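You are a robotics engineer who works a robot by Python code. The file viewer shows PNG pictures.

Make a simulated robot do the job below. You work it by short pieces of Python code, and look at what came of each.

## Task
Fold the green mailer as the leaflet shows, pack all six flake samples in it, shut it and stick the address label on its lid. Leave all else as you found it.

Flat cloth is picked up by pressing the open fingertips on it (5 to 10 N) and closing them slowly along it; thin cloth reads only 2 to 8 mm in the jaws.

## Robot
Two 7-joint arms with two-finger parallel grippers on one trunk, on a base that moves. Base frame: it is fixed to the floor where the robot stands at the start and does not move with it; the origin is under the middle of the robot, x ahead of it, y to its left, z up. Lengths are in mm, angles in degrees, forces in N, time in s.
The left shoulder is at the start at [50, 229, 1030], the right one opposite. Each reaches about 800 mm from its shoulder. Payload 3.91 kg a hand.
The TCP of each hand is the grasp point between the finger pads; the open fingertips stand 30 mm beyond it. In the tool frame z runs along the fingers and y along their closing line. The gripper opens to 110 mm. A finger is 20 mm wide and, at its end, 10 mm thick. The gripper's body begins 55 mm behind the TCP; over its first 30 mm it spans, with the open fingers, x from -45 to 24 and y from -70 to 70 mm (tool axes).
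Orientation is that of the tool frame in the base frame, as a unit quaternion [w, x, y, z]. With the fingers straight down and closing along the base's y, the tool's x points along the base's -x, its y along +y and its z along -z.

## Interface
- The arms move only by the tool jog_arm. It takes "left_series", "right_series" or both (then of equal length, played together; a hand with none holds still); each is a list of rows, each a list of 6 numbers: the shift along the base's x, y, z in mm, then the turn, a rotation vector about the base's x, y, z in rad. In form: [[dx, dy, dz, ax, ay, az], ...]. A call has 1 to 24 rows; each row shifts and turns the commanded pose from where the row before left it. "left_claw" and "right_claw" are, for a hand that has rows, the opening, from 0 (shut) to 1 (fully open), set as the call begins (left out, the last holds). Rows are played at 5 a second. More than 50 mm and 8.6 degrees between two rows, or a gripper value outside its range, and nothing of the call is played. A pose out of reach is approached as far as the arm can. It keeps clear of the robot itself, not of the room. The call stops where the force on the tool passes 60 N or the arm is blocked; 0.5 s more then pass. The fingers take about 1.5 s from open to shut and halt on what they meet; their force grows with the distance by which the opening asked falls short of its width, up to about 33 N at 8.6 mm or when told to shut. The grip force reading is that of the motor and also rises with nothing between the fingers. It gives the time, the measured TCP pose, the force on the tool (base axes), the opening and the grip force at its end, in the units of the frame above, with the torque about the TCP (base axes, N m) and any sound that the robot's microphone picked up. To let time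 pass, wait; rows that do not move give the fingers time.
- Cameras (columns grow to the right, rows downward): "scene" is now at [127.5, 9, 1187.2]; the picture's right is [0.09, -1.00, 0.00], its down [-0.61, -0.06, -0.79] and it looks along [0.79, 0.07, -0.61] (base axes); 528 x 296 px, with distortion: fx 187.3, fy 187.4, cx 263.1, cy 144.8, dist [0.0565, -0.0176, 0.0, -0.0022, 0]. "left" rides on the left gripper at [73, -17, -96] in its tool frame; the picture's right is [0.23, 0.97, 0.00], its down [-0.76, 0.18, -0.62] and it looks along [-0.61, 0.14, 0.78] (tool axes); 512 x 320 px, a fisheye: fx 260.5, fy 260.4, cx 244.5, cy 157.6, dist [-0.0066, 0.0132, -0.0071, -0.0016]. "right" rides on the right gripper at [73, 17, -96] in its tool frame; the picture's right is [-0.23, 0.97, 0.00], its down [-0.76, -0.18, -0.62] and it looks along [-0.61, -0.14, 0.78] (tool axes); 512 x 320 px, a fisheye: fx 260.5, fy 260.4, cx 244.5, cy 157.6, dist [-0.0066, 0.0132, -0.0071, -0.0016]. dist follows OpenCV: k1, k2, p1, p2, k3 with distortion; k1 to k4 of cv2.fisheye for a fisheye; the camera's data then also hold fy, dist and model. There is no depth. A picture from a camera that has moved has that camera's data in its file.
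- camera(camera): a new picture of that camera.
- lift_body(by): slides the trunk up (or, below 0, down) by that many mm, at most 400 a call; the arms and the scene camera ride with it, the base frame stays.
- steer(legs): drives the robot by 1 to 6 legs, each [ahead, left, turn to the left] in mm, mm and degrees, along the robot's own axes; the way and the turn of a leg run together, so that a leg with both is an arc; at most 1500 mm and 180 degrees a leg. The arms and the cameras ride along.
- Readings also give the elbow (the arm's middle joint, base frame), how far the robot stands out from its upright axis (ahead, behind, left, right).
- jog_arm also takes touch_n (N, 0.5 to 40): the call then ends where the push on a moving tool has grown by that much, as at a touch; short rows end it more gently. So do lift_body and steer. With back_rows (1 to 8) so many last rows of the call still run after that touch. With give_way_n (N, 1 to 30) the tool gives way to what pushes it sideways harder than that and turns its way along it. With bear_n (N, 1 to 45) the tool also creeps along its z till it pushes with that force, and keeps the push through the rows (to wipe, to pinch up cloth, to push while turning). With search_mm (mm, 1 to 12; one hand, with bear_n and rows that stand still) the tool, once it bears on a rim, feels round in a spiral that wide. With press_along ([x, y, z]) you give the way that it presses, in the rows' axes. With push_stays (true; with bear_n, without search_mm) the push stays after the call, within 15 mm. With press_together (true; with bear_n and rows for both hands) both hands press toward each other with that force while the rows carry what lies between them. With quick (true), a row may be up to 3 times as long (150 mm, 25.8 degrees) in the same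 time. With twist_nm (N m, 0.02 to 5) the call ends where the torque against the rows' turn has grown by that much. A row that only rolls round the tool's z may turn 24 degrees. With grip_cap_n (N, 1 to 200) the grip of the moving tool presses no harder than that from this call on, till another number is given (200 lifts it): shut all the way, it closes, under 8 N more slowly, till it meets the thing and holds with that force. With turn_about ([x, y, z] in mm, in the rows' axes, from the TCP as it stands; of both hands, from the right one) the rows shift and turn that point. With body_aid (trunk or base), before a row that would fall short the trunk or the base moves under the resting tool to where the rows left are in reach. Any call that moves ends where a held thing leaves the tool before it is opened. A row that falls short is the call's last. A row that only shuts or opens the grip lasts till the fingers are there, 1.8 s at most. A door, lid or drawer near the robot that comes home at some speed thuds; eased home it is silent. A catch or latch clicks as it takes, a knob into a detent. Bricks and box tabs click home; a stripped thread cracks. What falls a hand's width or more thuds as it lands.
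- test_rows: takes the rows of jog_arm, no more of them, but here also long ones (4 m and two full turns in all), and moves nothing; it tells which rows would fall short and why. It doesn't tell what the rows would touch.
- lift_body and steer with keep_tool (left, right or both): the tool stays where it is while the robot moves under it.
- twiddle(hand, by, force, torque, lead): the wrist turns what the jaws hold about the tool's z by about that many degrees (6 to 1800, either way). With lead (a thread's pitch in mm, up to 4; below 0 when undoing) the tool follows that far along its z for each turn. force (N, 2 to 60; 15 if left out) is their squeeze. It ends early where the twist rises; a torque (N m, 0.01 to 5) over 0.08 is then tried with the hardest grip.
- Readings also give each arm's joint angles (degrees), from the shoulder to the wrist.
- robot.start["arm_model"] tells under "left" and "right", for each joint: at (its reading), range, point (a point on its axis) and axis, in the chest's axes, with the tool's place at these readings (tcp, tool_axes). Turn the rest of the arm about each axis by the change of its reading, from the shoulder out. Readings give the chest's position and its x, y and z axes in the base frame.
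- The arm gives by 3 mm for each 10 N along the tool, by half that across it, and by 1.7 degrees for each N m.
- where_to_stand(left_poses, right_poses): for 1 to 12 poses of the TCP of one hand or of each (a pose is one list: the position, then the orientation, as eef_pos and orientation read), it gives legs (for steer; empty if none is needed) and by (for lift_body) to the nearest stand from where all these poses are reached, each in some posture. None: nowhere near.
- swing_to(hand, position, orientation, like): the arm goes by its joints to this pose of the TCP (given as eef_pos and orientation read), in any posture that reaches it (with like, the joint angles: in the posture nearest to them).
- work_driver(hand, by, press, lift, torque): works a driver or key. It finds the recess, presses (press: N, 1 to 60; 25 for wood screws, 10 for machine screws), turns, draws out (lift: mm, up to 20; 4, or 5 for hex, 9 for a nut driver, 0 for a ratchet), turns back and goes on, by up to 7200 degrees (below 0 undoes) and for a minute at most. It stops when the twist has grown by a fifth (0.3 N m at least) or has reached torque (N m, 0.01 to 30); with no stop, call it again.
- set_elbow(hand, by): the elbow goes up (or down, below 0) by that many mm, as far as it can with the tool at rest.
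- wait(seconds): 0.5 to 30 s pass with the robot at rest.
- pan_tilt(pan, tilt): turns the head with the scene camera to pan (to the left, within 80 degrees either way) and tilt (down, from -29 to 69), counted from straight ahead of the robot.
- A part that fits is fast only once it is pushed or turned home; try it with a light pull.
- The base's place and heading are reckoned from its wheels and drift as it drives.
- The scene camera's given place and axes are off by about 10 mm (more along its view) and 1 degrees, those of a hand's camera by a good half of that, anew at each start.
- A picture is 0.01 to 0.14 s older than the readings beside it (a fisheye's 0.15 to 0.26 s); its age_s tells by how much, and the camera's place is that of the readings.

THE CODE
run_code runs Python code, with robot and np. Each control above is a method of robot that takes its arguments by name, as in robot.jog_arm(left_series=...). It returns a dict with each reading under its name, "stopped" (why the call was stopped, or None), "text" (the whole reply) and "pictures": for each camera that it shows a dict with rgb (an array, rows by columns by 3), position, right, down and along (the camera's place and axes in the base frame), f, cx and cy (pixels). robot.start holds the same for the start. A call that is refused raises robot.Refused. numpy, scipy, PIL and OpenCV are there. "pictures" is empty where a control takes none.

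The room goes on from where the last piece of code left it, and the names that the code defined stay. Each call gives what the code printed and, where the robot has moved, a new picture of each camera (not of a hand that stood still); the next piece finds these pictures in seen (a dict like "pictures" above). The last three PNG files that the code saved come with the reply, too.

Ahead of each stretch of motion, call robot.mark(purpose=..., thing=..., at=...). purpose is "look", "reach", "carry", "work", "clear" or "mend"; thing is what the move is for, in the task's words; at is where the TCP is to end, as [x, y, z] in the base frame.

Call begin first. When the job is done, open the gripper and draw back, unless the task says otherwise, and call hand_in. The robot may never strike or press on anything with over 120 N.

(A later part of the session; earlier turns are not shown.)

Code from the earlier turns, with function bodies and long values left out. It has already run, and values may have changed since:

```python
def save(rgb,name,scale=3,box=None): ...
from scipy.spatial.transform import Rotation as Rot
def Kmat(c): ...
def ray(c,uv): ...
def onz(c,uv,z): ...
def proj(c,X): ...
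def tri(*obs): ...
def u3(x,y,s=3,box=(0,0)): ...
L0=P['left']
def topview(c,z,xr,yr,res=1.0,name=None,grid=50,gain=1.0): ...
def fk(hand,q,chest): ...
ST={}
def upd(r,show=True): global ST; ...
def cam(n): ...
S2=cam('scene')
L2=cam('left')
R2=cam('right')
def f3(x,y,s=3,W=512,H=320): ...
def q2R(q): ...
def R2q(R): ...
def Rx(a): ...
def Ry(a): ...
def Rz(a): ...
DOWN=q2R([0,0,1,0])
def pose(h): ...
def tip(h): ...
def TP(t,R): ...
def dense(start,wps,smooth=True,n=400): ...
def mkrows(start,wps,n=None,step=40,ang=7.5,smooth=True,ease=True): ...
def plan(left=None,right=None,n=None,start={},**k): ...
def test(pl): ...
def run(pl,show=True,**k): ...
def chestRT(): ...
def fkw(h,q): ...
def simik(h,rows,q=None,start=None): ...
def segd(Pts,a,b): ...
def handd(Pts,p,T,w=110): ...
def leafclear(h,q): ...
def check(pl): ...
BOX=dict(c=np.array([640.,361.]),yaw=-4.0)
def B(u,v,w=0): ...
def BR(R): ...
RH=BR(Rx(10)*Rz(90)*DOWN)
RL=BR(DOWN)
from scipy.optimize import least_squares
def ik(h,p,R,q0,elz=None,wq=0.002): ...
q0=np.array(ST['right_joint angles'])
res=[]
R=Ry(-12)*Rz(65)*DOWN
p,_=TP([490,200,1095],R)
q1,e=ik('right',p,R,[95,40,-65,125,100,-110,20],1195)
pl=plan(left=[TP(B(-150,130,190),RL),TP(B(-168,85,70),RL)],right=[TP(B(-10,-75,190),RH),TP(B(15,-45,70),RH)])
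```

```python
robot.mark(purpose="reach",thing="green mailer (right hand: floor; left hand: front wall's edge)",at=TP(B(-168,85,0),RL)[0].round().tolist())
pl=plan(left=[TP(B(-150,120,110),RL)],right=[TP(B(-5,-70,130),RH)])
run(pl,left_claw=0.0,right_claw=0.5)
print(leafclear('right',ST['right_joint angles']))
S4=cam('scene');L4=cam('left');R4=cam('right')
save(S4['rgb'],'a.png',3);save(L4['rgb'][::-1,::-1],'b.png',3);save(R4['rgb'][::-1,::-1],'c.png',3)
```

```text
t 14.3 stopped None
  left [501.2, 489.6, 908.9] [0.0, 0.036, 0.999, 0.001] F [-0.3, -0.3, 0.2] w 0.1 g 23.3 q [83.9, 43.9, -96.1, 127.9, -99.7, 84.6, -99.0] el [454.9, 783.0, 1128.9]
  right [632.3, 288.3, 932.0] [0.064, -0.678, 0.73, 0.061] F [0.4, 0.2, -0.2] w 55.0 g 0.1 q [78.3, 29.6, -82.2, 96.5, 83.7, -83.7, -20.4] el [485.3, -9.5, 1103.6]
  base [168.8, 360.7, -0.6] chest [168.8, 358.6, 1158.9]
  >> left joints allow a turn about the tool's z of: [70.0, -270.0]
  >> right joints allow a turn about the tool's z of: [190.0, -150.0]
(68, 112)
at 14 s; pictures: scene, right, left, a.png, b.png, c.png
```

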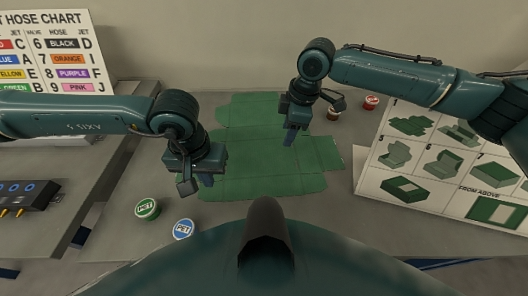

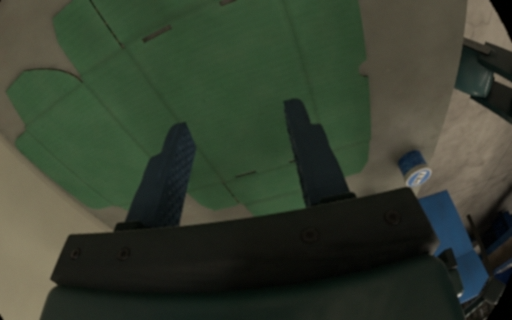

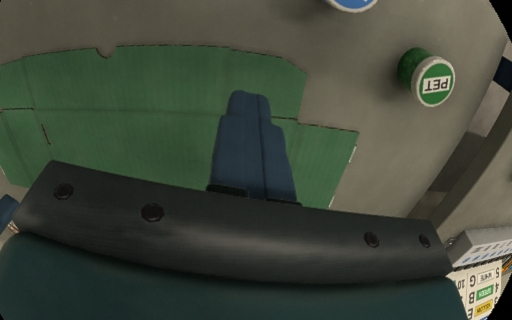

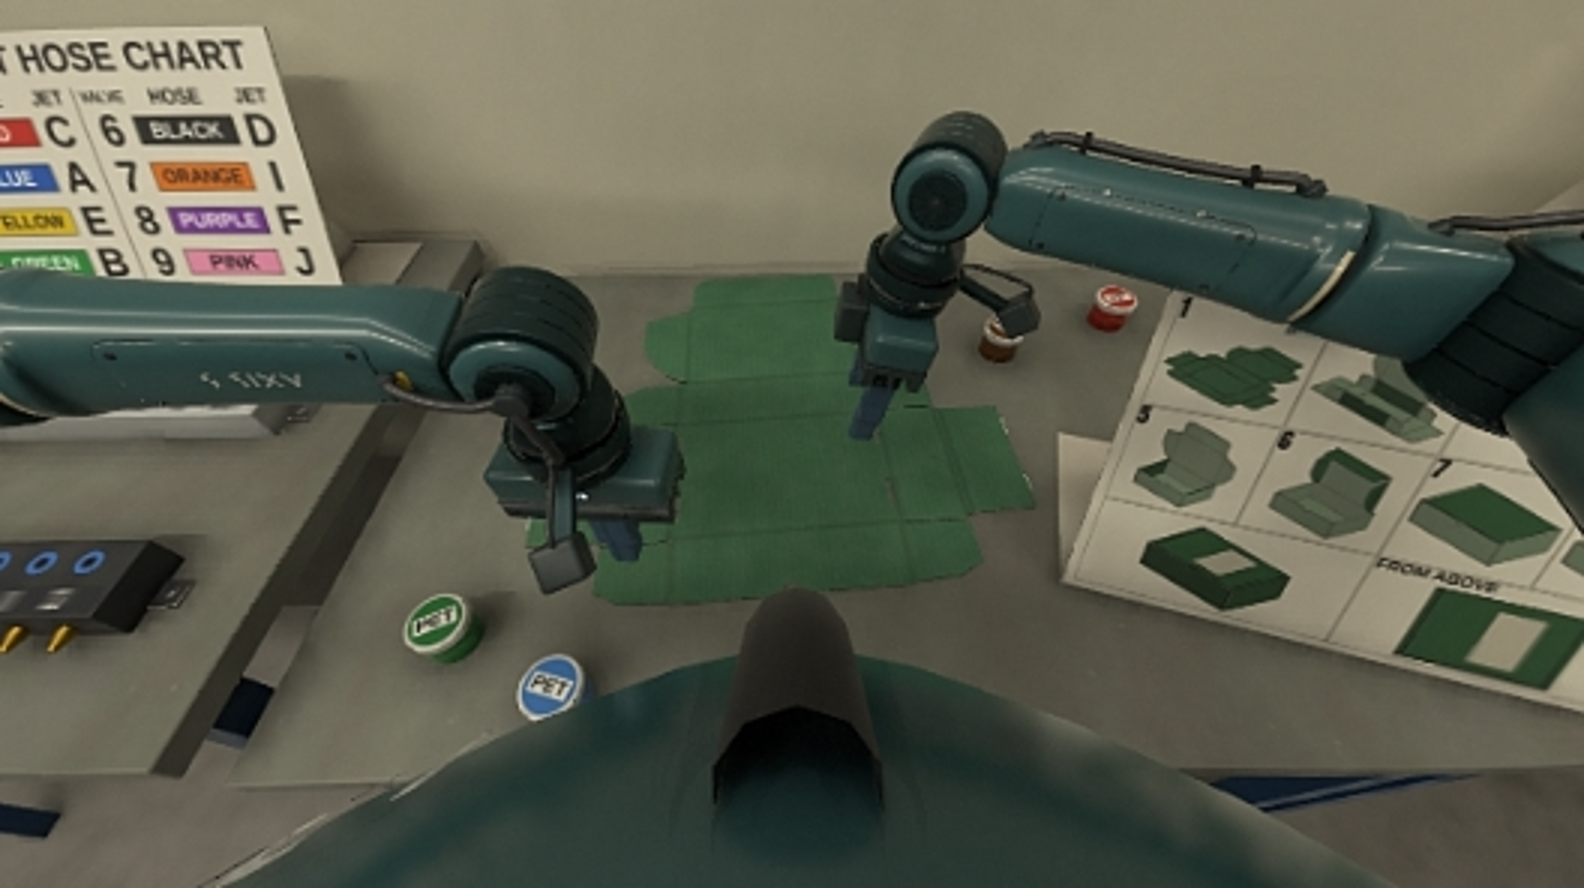

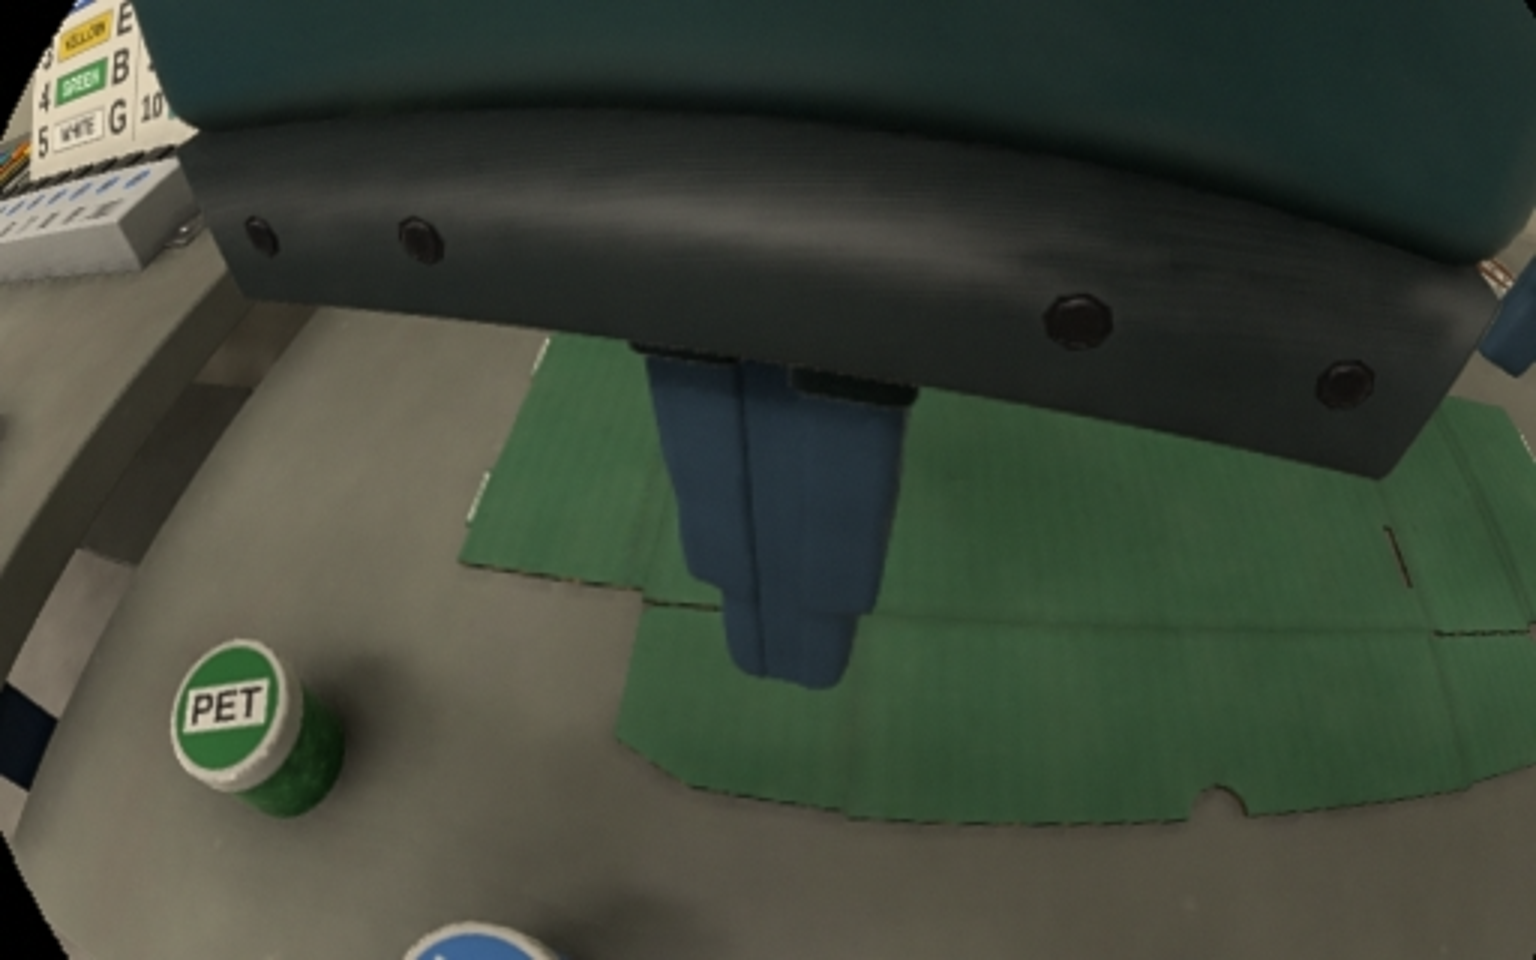

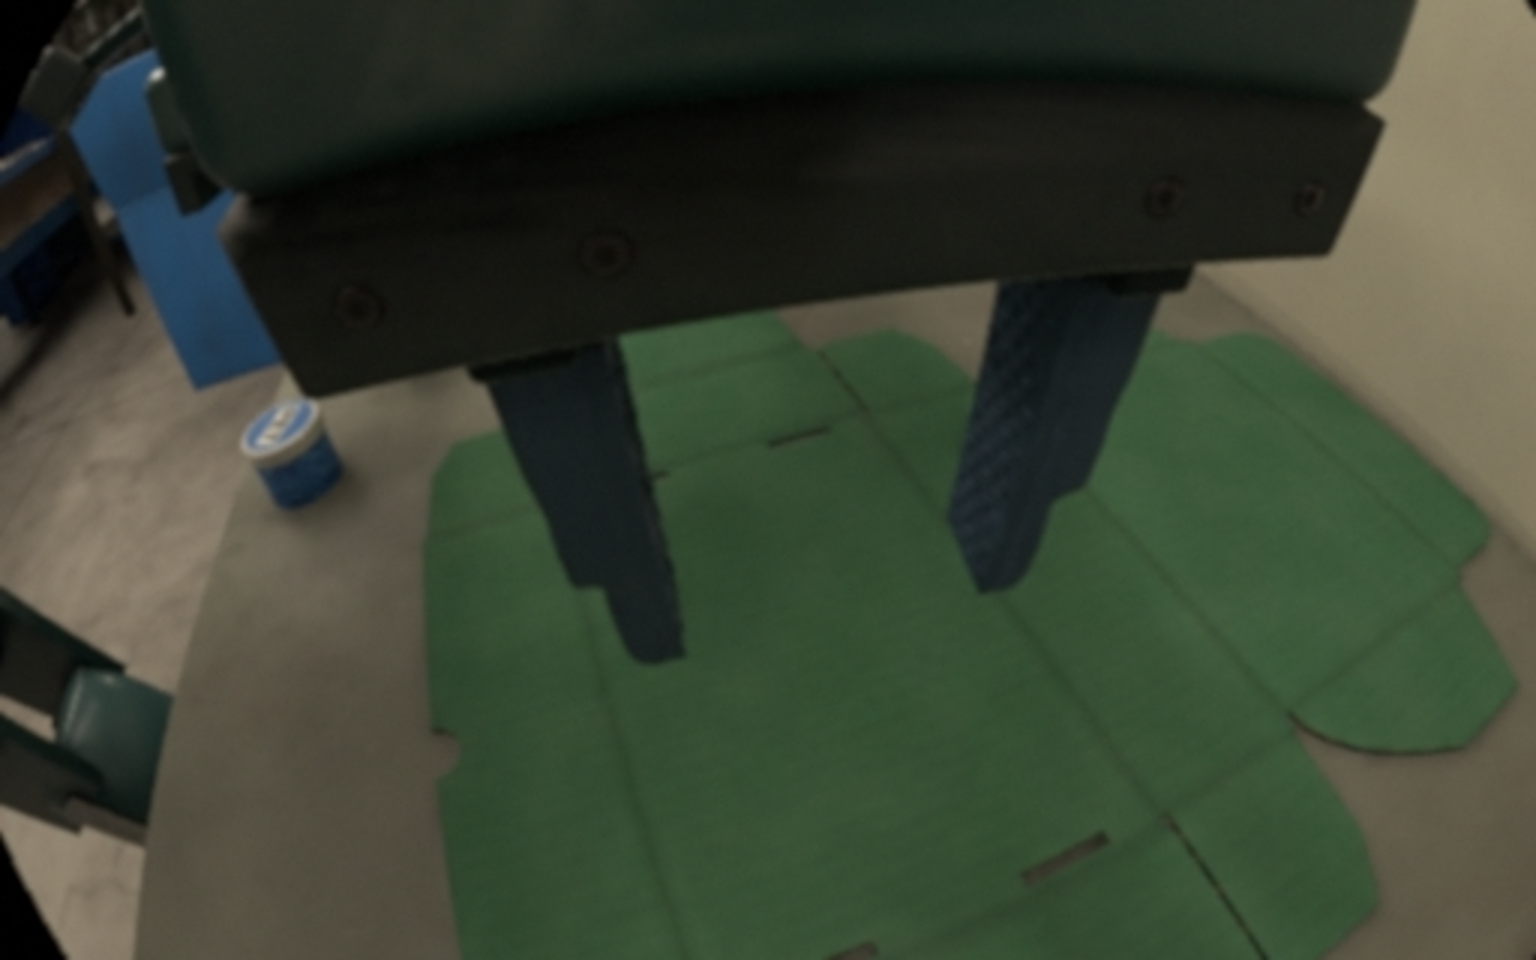

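```python
a=topview(L4,772,(440,720),(200,680),0.35,'a.png',gain=1.6,grid=20)
b=topview(R4,772,(460,900),(200,680),0.4,'b.png',gain=1.6,grid=20)
print(tri((L4,f3(1220,787)),(R4,f3(460,752)),(L0,u3(943,366))))
print(tri((L4,f3(1220,787)),(R4,f3(460,752))))
```

```text
(array([509.6, 357.2, 773.6]), [7.5, 9.6, 4.2])
(array([511.9, 356. , 775.7]), [8.2, 8.2])
at 14 s; pictures: a.png, b.png
```

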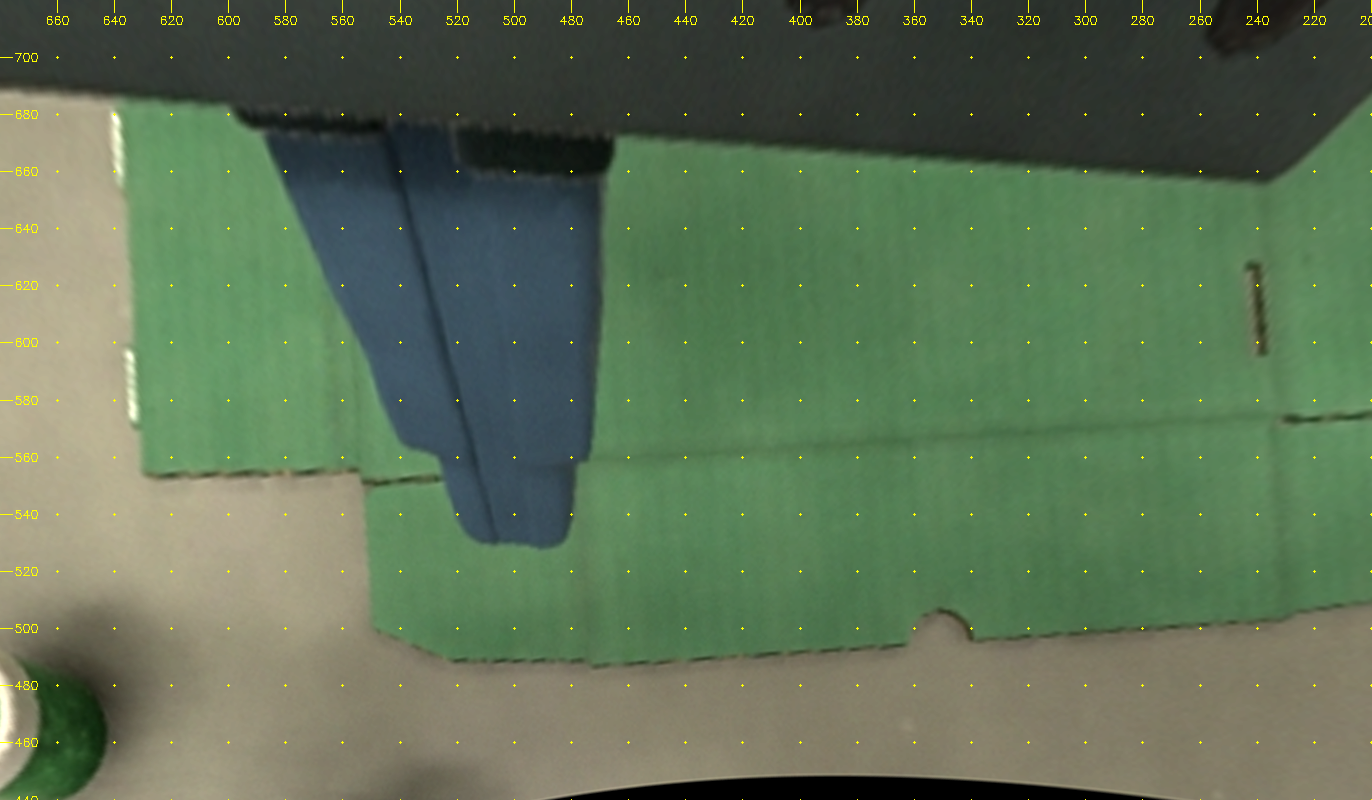

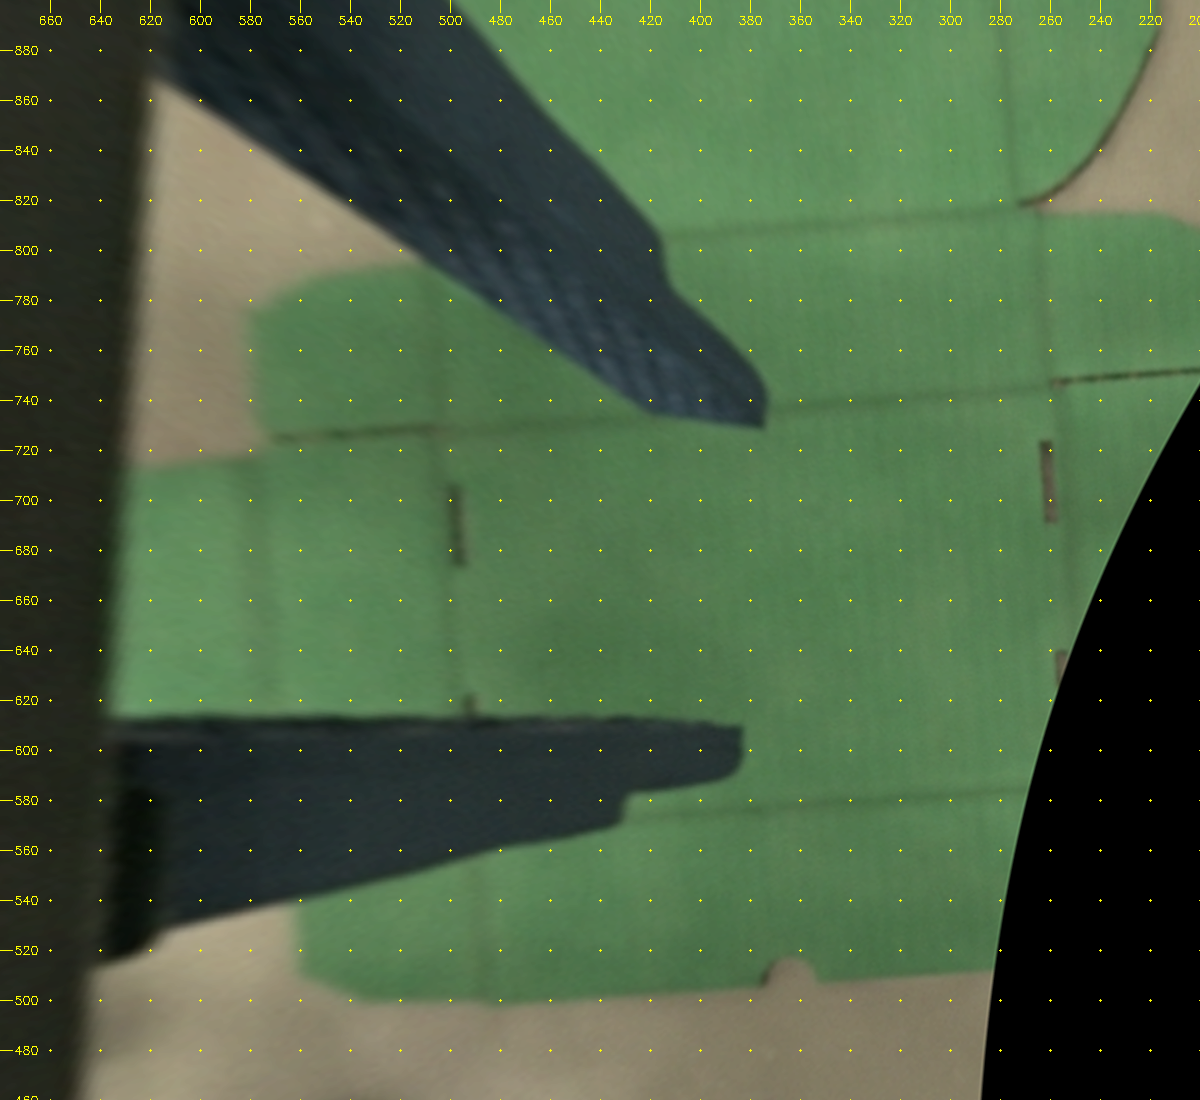

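```python
BOX['c']=np.array([642.,362.])
def PP_(t,R,loc): return (np.array(t,float)-R.apply(loc),R)
RL=BR(Ry(-2)*Rz(90)*DOWN)
pl=plan(left=[PP_(B(-158,95,32),RL,[0,55,30])],right=[TP(B(22,-65,28),RH)])
test(pl)
run(pl,left_claw=1.0,show=True)
robot.mark(purpose="work",thing="green mailer (hold the floor down)",at=TP(B(22,-65,8),RH)[0].round().tolist())
r=upd(robot.jog_arm(right_series=[[0,0,-4,0,0,0]]*4+[[0,0,-2,0,0,0]]*10,touch_n=4))
print(tip('right'))
```

```text
14 rows: every row is in reach
t 17.4 stopped None
  left [544.1, 464.0, 836.1] [0.013, -0.683, 0.73, -0.014] F [0.1, 0.6, 0.6] w 109.8 g 0.0 q [69.3, 36.7, -92.2, 114.2, -113.4, 83.1, -14.1] el [462.9, 750.4, 1065.5]
  right [658.8, 286.9, 829.0] [0.064, -0.678, 0.73, 0.061] F [-0.4, -0.2, -0.1] w 55.0 g 0.0 q [69.1, 25.4, -85.9, 83.9, 76.5, -74.3, -28.2] el [484.7, 12.9, 1059.0]
  base [168.8, 360.7, -0.6] chest [168.9, 358.6, 1158.9]
  >> left joints allow a turn about the tool's z of: [160.0, -210.0]
  >> right joints allow a turn about the tool's z of: [250.0, -140.0]
t 19.2 stopped stopped in row 6 (right hand): the force on the tool changed by as much as was asked; the commanded pose now lies on the row's line, as far along as the tool got
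  left [543.7, 464.1, 836.3] [0.014, -0.682, 0.731, -0.014] F [-0.6, -0.6, -0.3] w 109.8 g 0.0 q [69.4, 36.7, -92.3, 114.3, -113.4, 83.1, -14.2] el [462.9, 750.4, 1065.5]
  right [658.9, 288.8, 814.0] [0.063, -0.68, 0.728, 0.06] F [0.3, -0.1, 0.5] w 55.0 g 0.0 q [67.8, 24.6, -86.2, 82.2, 75.6, -73.0, -29.4] el [482.5, 16.6, 1048.7]
  base [168.8, 360.7, -0.6] chest [168.8, 358.6, 1158.9]
  >> right joints allow a turn about the tool's z of: [240.0, -140.0]
  >> stopped in row 6 (right hand): the force on the tool changed by as much as was asked; the commanded pose now lies on the row's line, as far along as the tool got
[659.20385428 293.991444   784.45416135]
at 19 s; pictures: scene, right, left
```

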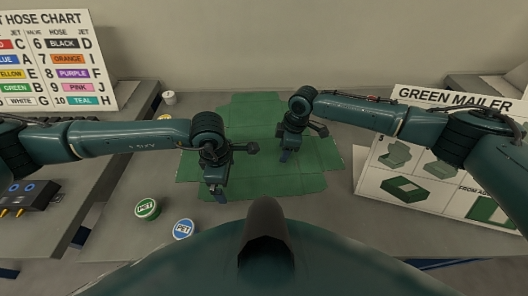

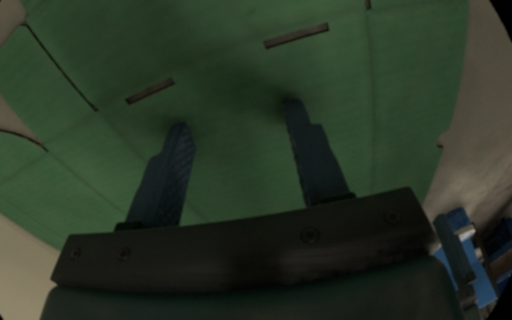

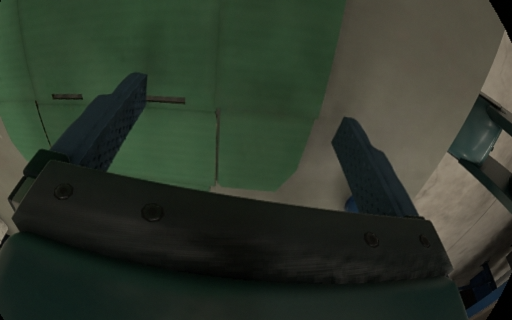

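```python
Z6=[0,0,0,0,0,0]
r=upd(robot.jog_arm(right_series=[Z6]*3,bear_n=12,press_along=[0,0,-1],push_stays=True))
ZT=780.5
robot.mark(purpose="reach",thing="green mailer (front wall's edge)",at=[544,464,812])
r=upd(robot.jog_arm(left_series=[[0,0,-6,0,0,0]]*3+[[0,0,-1.5,0,0,0]]*8,touch_n=3))
def pt(h,loc): p,R=pose(h); return p+R.apply(loc)
print(pt('left',[0,55,30]),pt('left',[0,-55,30]))
L5=cam('left');R5=cam('right')
save(L5['rgb'][::-1,::-1],'a.png',3)
b=topview(L5,782,(440,720),(380,680),0.25,'b.png',gain=1.8,grid=20)
```

```text
t 19.9 stopped None
  left [543.3, 464.6, 838.3] [0.013, -0.682, 0.731, -0.015] F [0.7, -0.3, 0.8] w 109.8 g 0.1 q [69.3, 36.7, -92.3, 114.2, -113.4, 83.0, -14.3] el [462.9, 750.4, 1065.5]
  right [658.8, 288.8, 813.8] [0.065, -0.68, 0.728, 0.06] F [-0.7, -1.0, 13.5] w 54.7 g 0.0 q [67.6, 24.5, -86.2, 82.0, 75.5, -72.9, -29.6] el [483.7, 16.2, 1048.6]
  base [168.8, 360.7, -0.7] chest [166.3, 358.7, 1159.9]
  >> left_mean force: [-0.19, 0.33, 0.24]
  >> right_mean force: [0.67, -1.32, 8.96]
  >> right_still pressing with: 12
  >> right joints allow a turn about the tool's z of: [240.0, -140.0]
t 22.5 stopped stopped in row 10 (left hand): the force on the tool changed by as much as was asked; the commanded pose now lies on the row's line, as far along as the tool got
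  left [544.3, 464.5, 813.1] [0.013, -0.682, 0.731, -0.015] F [1.0, -0.7, 1.2] w 109.7 g 0.1 q [67.0, 36.1, -93.8, 111.9, -116.1, 80.6, -14.8] el [458.6, 751.0, 1056.1]
  right [658.8, 288.8, 813.8] [0.065, -0.68, 0.728, 0.06] F [0.0, -1.7, 10.9] w 54.7 g 0.2 q [67.6, 24.5, -86.2, 82.1, 75.5, -73.0, -29.5] el [486.3, 17.5, 1049.6]
  base [168.9, 360.7, -0.7] chest [166.5, 358.6, 1159.7]
  >> right_still pressing with: 12
  >> left joints allow a turn about the tool's z of: [160.0, -220.0]
  >> stopped in row 10 (left hand): the force on the tool changed by as much as was asked; the commanded pose now lies on the row's line, as far along as the tool got
[490.65931948 468.17946021 780.94196888] [600.30892708 460.5686293  785.30531684]
at 22 s; pictures: scene, left, a.png, b.png
```

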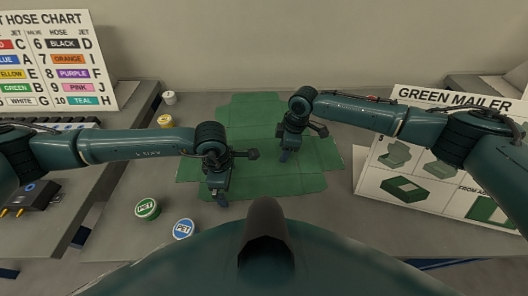

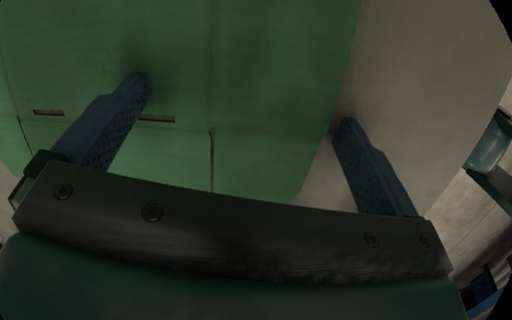

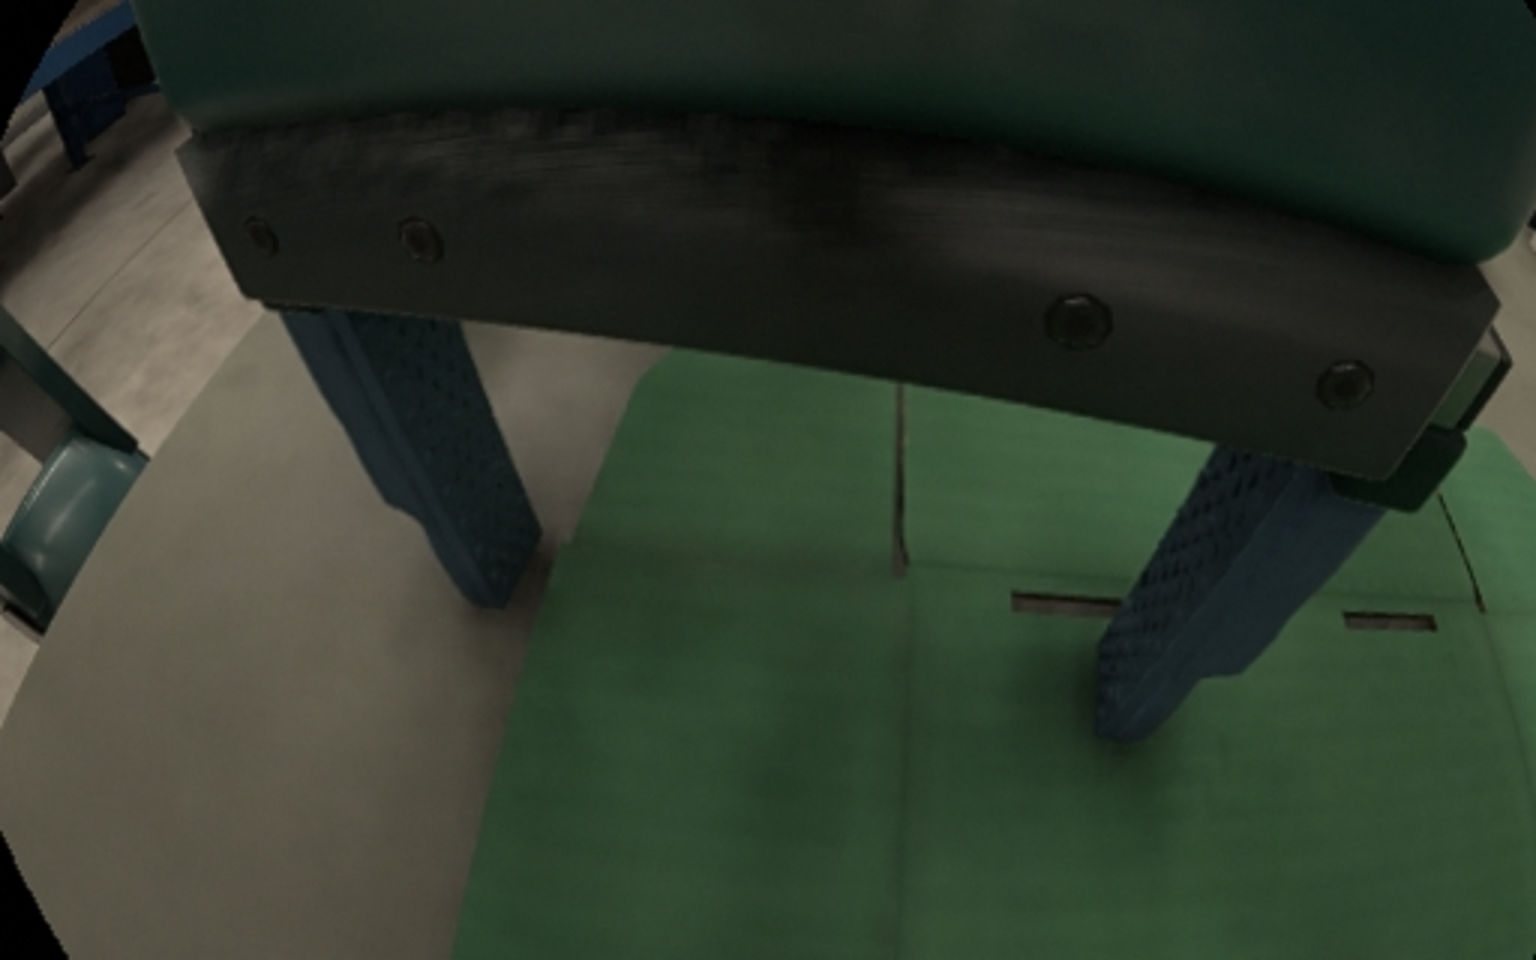

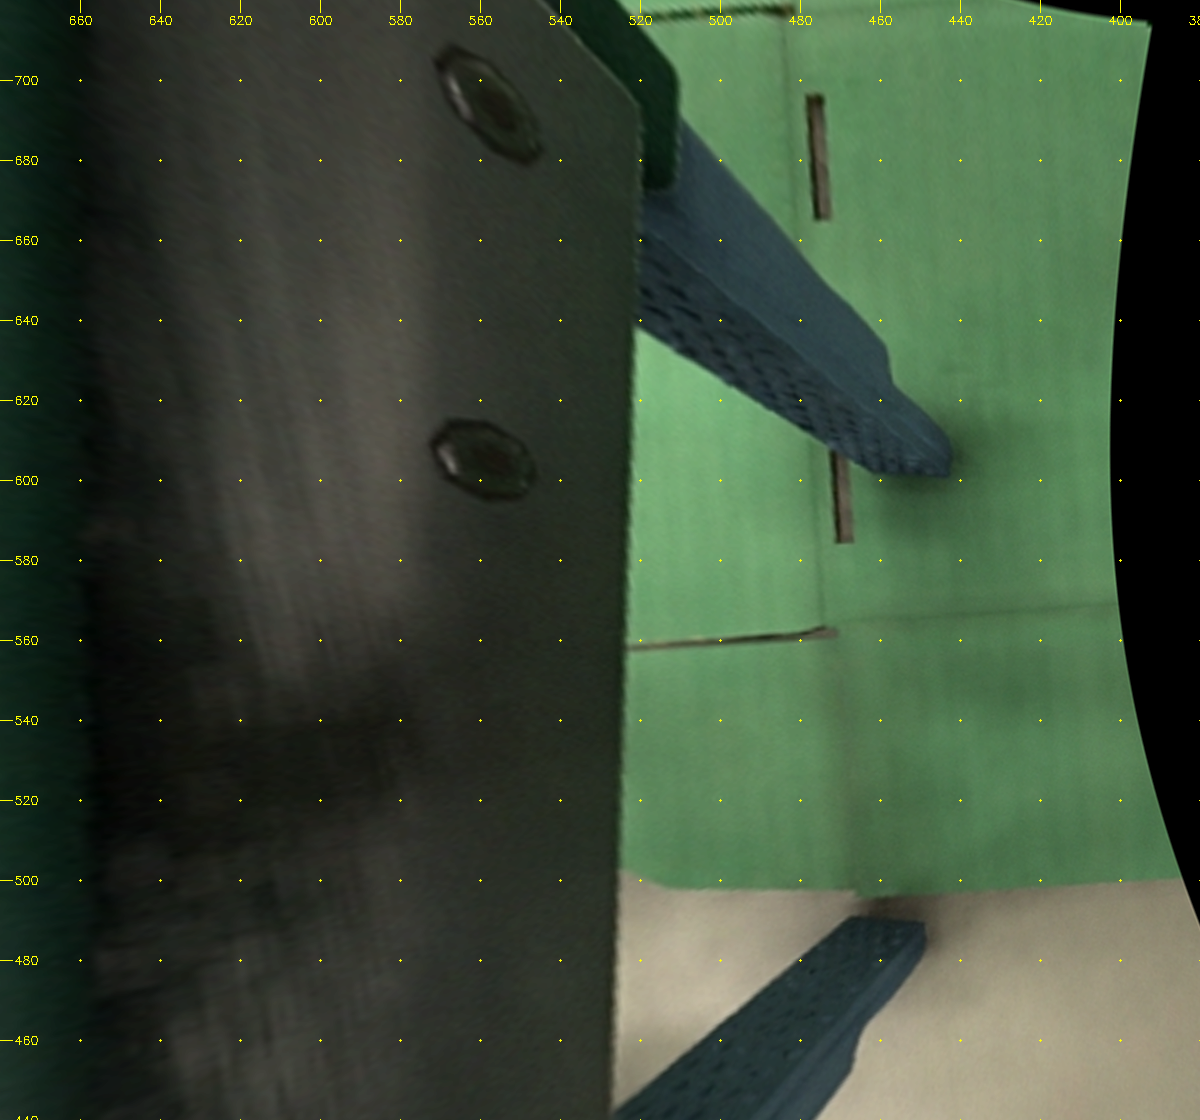

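```python
def tv2uv(c,z,x1,y1,res,col,row): return proj(c,[x1-res*row,y1-res*col,z])[0]
OBS=[]
def add(cn,c,prm,d):
    for k,v in d.items(): OBS.append((cn,c,k,tv2uv(c,*prm,*v)))
T1=(772,1020,780,.5)
add('scene',S2,T1,dict(FL=(316,944),BL=(298,663),FR=(1376,860),BR=(1351,577),sLF=(610,858),sLB=(597,695),sRF=(1069,822),sRB=(1055,660),lidL=(578,195),lidR=(1006,172),hL=(596,488),hR=(1030,454),wL=(617,1068),wR=(1088,1028)))
add('left',L2,T1,dict(FL=(313,946),BL=(296,657),FR=(1391,872),BR=(1367,585),sLF=(613,863),sLB=(601,697),sRF=(1080,829),sRB=(1069,665),lidL=(574,190),hL=(597,483)))
add('right',R2,T1,dict(FL=(298,921),BL=(277,631),sLF=(590,833),sLB=(580,672),sRF=(1056,803),sRB=(1046,636),notch=(845,1005)))
add('left',L4,(772,720,680,.35),dict(FL=(143,474),sRF=(1257,309),notch=(941,610),wL=(591,666),wR=(1285,620)))
add('right',R4,(772,900,680,.4),dict(sLB=(458,525),sRB=(1048,481),notch=(792,957),wL=(490,1006)))
add('left',L5,(782,720,680,.25),dict(sLB=(819,157),wL=(857,899)))
OBS.append(('right',R5,'sRB',np.array([150.,91.])));OBS.append(('right',R5,'sRF',np.array([296.,35.5])))
def camtool(c,h):
    p,R=pose(h);d=dict(c);d['position']=R.inv().apply(np.array(c['position'])-p)
    for k in ('right','down','along'): d[k]=R.inv().apply(c[k])
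    return d
CT={'left':camtool(L5,'left'),'right':camtool(R5,'right')}
print(CT['left']['position'],CT['right']['position'])
FOBS=[('left',[9.5,54.9,30],f3(503,607)),('left',[-9.5,54.9,30],f3(541,535)),('left',[9.5,-54.9,30],f3(1095,737)),('left',[-9.5,-54.9,30],f3(1098,650)),('left',[9.5,0,30],f3(765,679)),
      ('right',[9.5,54.9,30],f3(540,683)),('right',[9.5,-54.9,30],f3(1104,561)),('right',[-9.5,-54.9,30],f3(1066,493)),('right',[9.5,27.5,30],f3(685,656)),('right',[9.5,-27.5,30],f3(979,592)),('right',[-9.5,-27.5,30],f3(947,520))]
def corr(c,d):
    M=np.stack([c['right'],c['down'],c['along']],1); M2=M@Rot.from_rotvec(np.radians(d[3:6])).as_matrix()
    o=dict(c);o['position']=np.array(c['position'])+M@d[:3];o['right'],o['down'],o['along']=M2.T;return o
names=sorted({o[2] for o in OBS}); X0=np.array([onz([o for o in OBS if o[2]==n][0][1],[o for o in OBS if o[2]==n][0][3],782)[:2] for n in names])
CN=['scene','left','right'];SG={'scene':np.array([8,8,12,1,1,1.]),'left':np.array([5,5,7,.6,.6,.6]),'right':np.array([5,5,7,.6,.6,.6])}
def res(x):
    D={n:x[6*i:6*i+6] for i,n in enumerate(CN)};X=x[18:].reshape(-1,2);o=[]
    for cn,c,k,uv in OBS: o+=list((proj(corr(c,D[cn]),np.r_[X[names.index(k)],782.2])[0]-uv)/0.7)
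    for cn,X_,uv in FOBS: o+=list((proj(corr(CT[cn],D[cn]),X_)[0]-np.array(uv))/1.0)
    for n in CN: o+=list(D[n]/SG[n])
    return np.array(o)
s=least_squares(res,np.r_[np.zeros(18),X0.ravel()],loss='soft_l1')
CAL={n:s.x[6*i:6*i+6] for i,n in enumerate(CN)};print({k:v.round(2) for k,v in CAL.items()})
FT=dict(zip(names,s.x[18:].reshape(-1,2)));print({k:v.round(1) for k,v in FT.items()})
rr=res(s.x);print([(o[0][0],o[2],(rr[2*i:2*i+2]*.7).round(1).tolist()) for i,o in enumerate(OBS)]);print(rr[2*len(OBS):2*len(OBS)+2*len(FOBS)].round(1))
```

```text
[ 73.1900636  -15.6578421  -94.64706319] [ 70.57765917  16.16714007 -95.5478289 ]
{'scene': array([ 0.26, -4.39,  3.63,  0.7 , -0.46,  0.28]), 'left': array([-3.47,  6.14,  6.1 , -0.48,  0.55, -0.21]), 'right': array([ 4.41, -3.89, -2.23, -0.44,  0.16,  0.05])}
{'BL': array([699.5, 634.3]), 'BR': array([737.8, 112.9]), 'FL': array([558.1, 624.3]), 'FR': array([597.8, 101.1]), 'hL': array([785.7, 487.1]), 'hR': array([800.3, 270.9]), 'lidL': array([930.8, 498.9]), 'lidR': array([942.3, 282.6]), 'notch': array([515. , 356.1]), 'sLB': array([680.3, 485.4]), 'sLF': array([599.9, 478.5]), 'sRB': array([696. , 257.7]), 'sRF': array([617. , 251.8]), 'wL': array([495.7, 474.4]), 'wR': array([512.1, 243.1])}
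[('s', 'FL', [0.1, -0.2]), ('s', 'BL', [0.1, -0.3]), ('s', 'FR', [-0.0, -0.2]), ('s', 'BR', [-0.0, -0.0]), ('s', 'sLF', [0.0, -0.1]), ('s', 'sLB', [-0.0, 0.2]), ('s', 'sRF', [-0.0, -0.1]), ('s', 'sRB', [0.3, 0.3]), ('s', 'lidL', [-0.8, 0.3]), ('s', 'lidR', [0.0, 0.0]), ('s', 'hL', [-0.2, -0.1]), ('s', 'hR', [-0.0, -0.0]), ('s', 'wL', [0.1, -0.2]), ('s', 'wR', [-0.0, 0.8]), ('l', 'FL', [-0.0, 0.1]), ('l', 'BL', [0.2, 0.0]), ('l', 'FR', [-0.0, -0.1]), ('l', 'BR', [-0.0, -0.0]), ('l', 'sLF', [0.2, 0.2]), ('l', 'sLB', [0.4, -0.2]), ('l', 'sRF', [0.2, -0.5]), ('l', 'sRB', [0.2, -0.9]), ('l', 'lidL', [-0.4, 0.2]), ('l', 'hL', [-0.1, -0.1]), ('r', 'FL', [-0.0, 0.3]), ('r', 'BL', [-0.3, -0.2]), ('r', 'sLF', [-0.6, -0.3]), ('r', 'sLB', [-0.4, 0.1]), ('r', 'sRF', [-0.2, 0.5]), ('r', 'sRB', [0.1, -0.8]), ('r', 'notch', [0.3, -0.5]), ('l', 'FL', [0.1, -0.3]), ('l', 'sRF', [-0.1, 0.9]), ('l', 'notch', [-0.6, 0.5]), ('l', 'wL', [1.2, 1.1]), ('l', 'wR', [0.0, 0.2]), ('r', 'sLB', [0.6, 0.1]), ('r', 'sRB', [1.6, -0.3]), ('r', 'notch', [0.4, 0.5]), ('r', 'wL', [0.1, 1.0]), ('l', 'sLB', [-0.5, -0.1]), ('l', 'wL', [0.7, -0.8]), ('r', 'sRB', [-1.6, 0.4]), ('r', 'sRF', [0.2, -0.0])]
[-0.6 -1.1 -0.9  1.   1.  -0.2  0.3  2.2 -6.  -0.5 -0.2  0.3  0.3 -1.6
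  0.2 -0.1 -1.  -0.3 -0.  -1.4  0.1  0.8]
at 22 s; pictures: none, as the robot has not moved
```

```python
def cam(n): return corr(robot.camera(camera=n)['pictures'][n],CAL[n])
BOX=dict(c=np.array([648.3,368.3]),yaw=4.1);ZT=780.7
def toB(X): return Rz(-BOX['yaw']).apply(np.array(X,float)-np.r_[BOX['c'],ZT])
for k,v in FT.items(): print(k,toB(np.r_[v,ZT])[:2].round(1),end='; ')
RL=BR(Ry(-2)*Rz(90)*DOWN);PAD=[0,54.9,30]
z=toB(pt('left',PAD))[2]
pl=plan(left=[PP_(B(-149,102,z),RL,PAD)],n=3,ease=False)
U=Rz(BOX['yaw']).apply([1,0,0])
robot.mark(purpose="work",thing="green mailer (fold the front wall up)",at=PP_(B(-50,102,45),RL,PAD)[0].round().tolist())
run(pl)
r=upd(robot.jog_arm(left_series=[list(U*1.0)+[0,0,0]]*9,touch_n=3.5))
print(toB(pt('left',PAD)))
```

```text
BL [ 70.1 261.7]; BR [  71.  -261.1]; FL [-71.6 261.8]; FR [ -69.4 -262.9]; hL [145.6 108.7]; hR [ 144.6 -108.1]; lidL [291.1 110. ]; lidR [ 287.1 -106.5]; notch [-133.9   -2.6]; sLB [ 40.3 114.5]; sLF [-40.4 113.4]; sRB [  39.7 -113.8]; sRF [ -39.5 -114. ]; wL [-144.6  116.7]; wR [-144.8 -115.2]; t 23.4 stopped None
  left [544.9, 463.6, 812.1] [-0.013, 0.73, -0.684, 0.008] F [-1.7, 3.1, 2.6] w 109.8 g 0.0 q [66.2, 35.6, -92.7, 110.9, -115.8, 81.9, -8.1] el [459.8, 748.5, 1052.6]
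  right [658.8, 288.8, 813.8] [0.064, -0.68, 0.728, 0.059] F [-0.9, -0.8, 10.8] w 54.7 g 0.1 q [67.6, 24.5, -86.2, 82.0, 75.5, -73.0, -29.5] el [486.3, 17.5, 1049.6]
  base [168.8, 360.7, -0.6] chest [166.3, 358.9, 1159.7]
  >> right_still pressing with: 12
  >> left joints allow a turn about the tool's z of: [170.0, -210.0]
t 25.4 stopped stopped in row 8 (left hand): the force on the tool changed by as much as was asked; the commanded pose now lies on the row's line, as far along as the tool got
  left [550.9, 464.9, 812.4] [-0.011, 0.73, -0.683, 0.009] F [0.8, -0.2, -0.8] w 109.8 g 0.1 q [66.3, 35.3, -92.4, 110.0, -115.6, 81.7, -8.6] el [458.7, 748.4, 1055.1]
  right [658.8, 288.8, 813.7] [0.065, -0.68, 0.728, 0.06] F [0.3, -2.4, 13.3] w 54.7 g 0.0 q [67.6, 24.5, -86.1, 82.0, 75.5, -73.0, -29.5] el [486.3, 17.5, 1049.6]
  base [168.9, 360.7, -0.7] chest [166.3, 358.7, 1159.7]
  >> right_still pressing with: 12
  >> left joints allow a turn about the tool's z of: [170.0, -210.0]
  >> stopped in row 8 (left hand): the force on the tool changed by as much as was asked; the commanded pose now lies on the row's line, as far along as the tool got
[-144.27003536  103.64796388    0.15485344]
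at 25 s; pictures: scene, left
```

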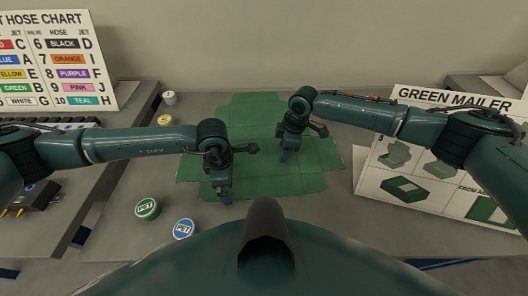

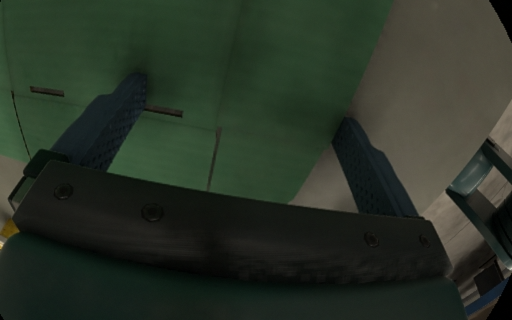

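```python
def arc_rows(Rad,ths,inward):
    th=np.radians(ths);a=-Rad*np.cos(th);w=Rad*np.sin(th)
    return [list(np.array(inward)*(a[i+1]-a[i])+np.array([0,0,w[i+1]-w[i]]))+[0,0,0] for i in range(len(th)-1)]
rows=[Z6]*2+arc_rows(68,[0,1.5,4,7,11,15,20,25],U)
r=upd(robot.jog_arm(left_series=rows,bear_n=5,press_along=list(U)))
print(toB(pt('left',PAD)))
L=cam('left');Rr=cam('right')
save(L['rgb'][::-1,::-1],'a.png',2);save(np.clip(Rr['rgb'][::-1,::-1]*1.5,0,255),'b.png',2)
```

```text
t 27.6 stopped None
  left [566.7, 466.3, 841.2] [-0.014, 0.732, -0.681, 0.011] F [-1.3, -0.1, 0.5] w 109.8 g 0.0 q [69.4, 35.5, -90.0, 109.6, -111.9, 84.2, -10.2] el [468.3, 750.0, 1064.2]
  right [659.3, 289.1, 813.7] [0.065, -0.679, 0.729, 0.059] F [0.0, -1.0, 12.5] w 54.8 g 0.0 q [67.6, 24.5, -86.1, 82.0, 75.5, -72.9, -29.4] el [486.3, 17.5, 1049.6]
  base [168.8, 360.7, -0.6] chest [166.4, 358.7, 1159.7]
  >> right_still pressing with: 12
  >> left joints allow a turn about the tool's z of: [160.0, -200.0]
[-128.18545052  103.64308493   28.57108877]
at 28 s; pictures: scene, left, a.png, b.png
```

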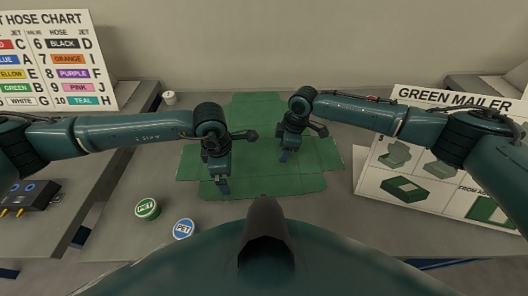

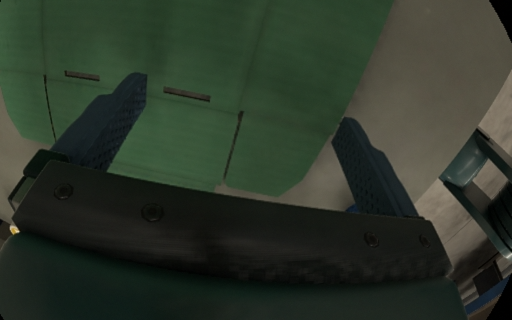

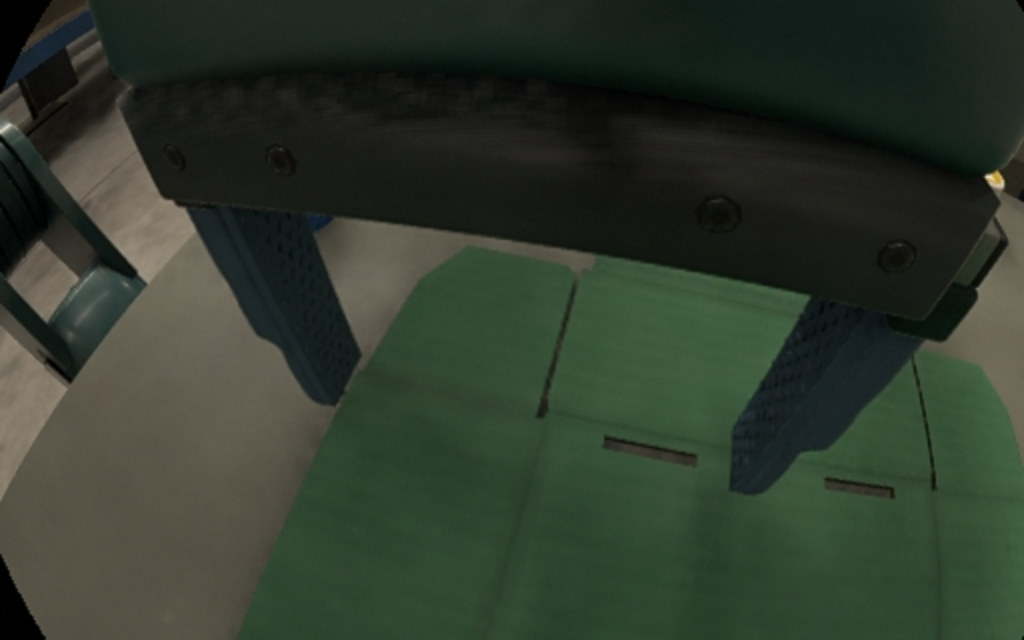

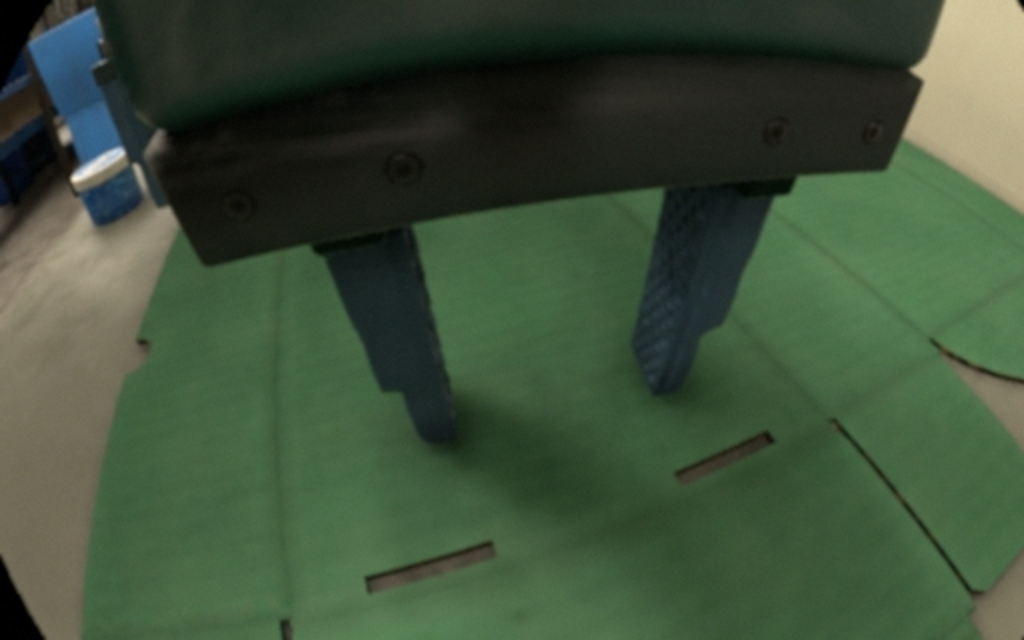

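```python
robot.mark(purpose="mend",thing="green mailer (front wall's edge)",at=PP_(B(-146,100,0),RL,PAD)[0].round().tolist())
RL=BR(Ry(-1.2)*Rz(90)*DOWN)
run(plan(left=[PP_(B(-146,100,14),RL,PAD),PP_(B(-147.5,100,3),RL,PAD)],n=4),show=False)
upd(robot.jog_arm(right_series=[Z6]*2,bear_n=24,press_along=[0,0,-1],push_stays=True),False)
r=upd(robot.jog_arm(left_series=[[0,0,-1,0,0,0]]*6,touch_n=3),False)
def rd(h,loc,r):
    f=r.get(h+'_mean force',r[h+'_force']); print(h,'pt',toB(pt(h,loc)).round(2),'F(box)',Rz(-BOX['yaw']).apply(f).round(1),'stop' if r['stopped'] else '')
    return Rz(-BOX['yaw']).apply(f)
rd('left',PAD,r)
def step(h,d,loc,still=2,rot=(0,0,0),**k):
    r=upd(robot.jog_arm(**{h+'_series':[list(Rz(BOX['yaw']).apply(d))+list(Rz(BOX['yaw']).apply(np.radians(rot)))]+[Z6]*still},**k),False); return rd(h,loc,r)
f=step('left',[2.5,0,-0.4],PAD)
for i in range(4):
    f=step('left',[0.8,0,0],PAD)
    if f[0]<-7: break
print(ST['right_force'])
L=cam('left');save(np.clip(L['rgb'][::-1,::-1]*1.5,0,255),'a.png',8,(120,150,240,240))
```

```text
left pt [-149.66   98.24   -0.5 ] F(box) [ 0.3 -0.3  0.5] stop
left pt [-145.84   98.36    0.6 ] F(box) [-0.6  0.2  1. ] 
left pt [-145.27   97.92   -0.9 ] F(box) [-2.1  0.5  2.8] 
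left pt [-143.27   97.98   -1.3 ] F(box) [-1.7  0.2  2.8] 
left pt [-143.51   98.8    -1.1 ] F(box) [-1.9 -0.6  2.4] 
left pt [-143.01   98.76   -1.  ] F(box) [-1.9  0.3  0.7] 
[-3.6, -2.8, 23.7]
at 35 s; pictures: scene, left, a.png
```

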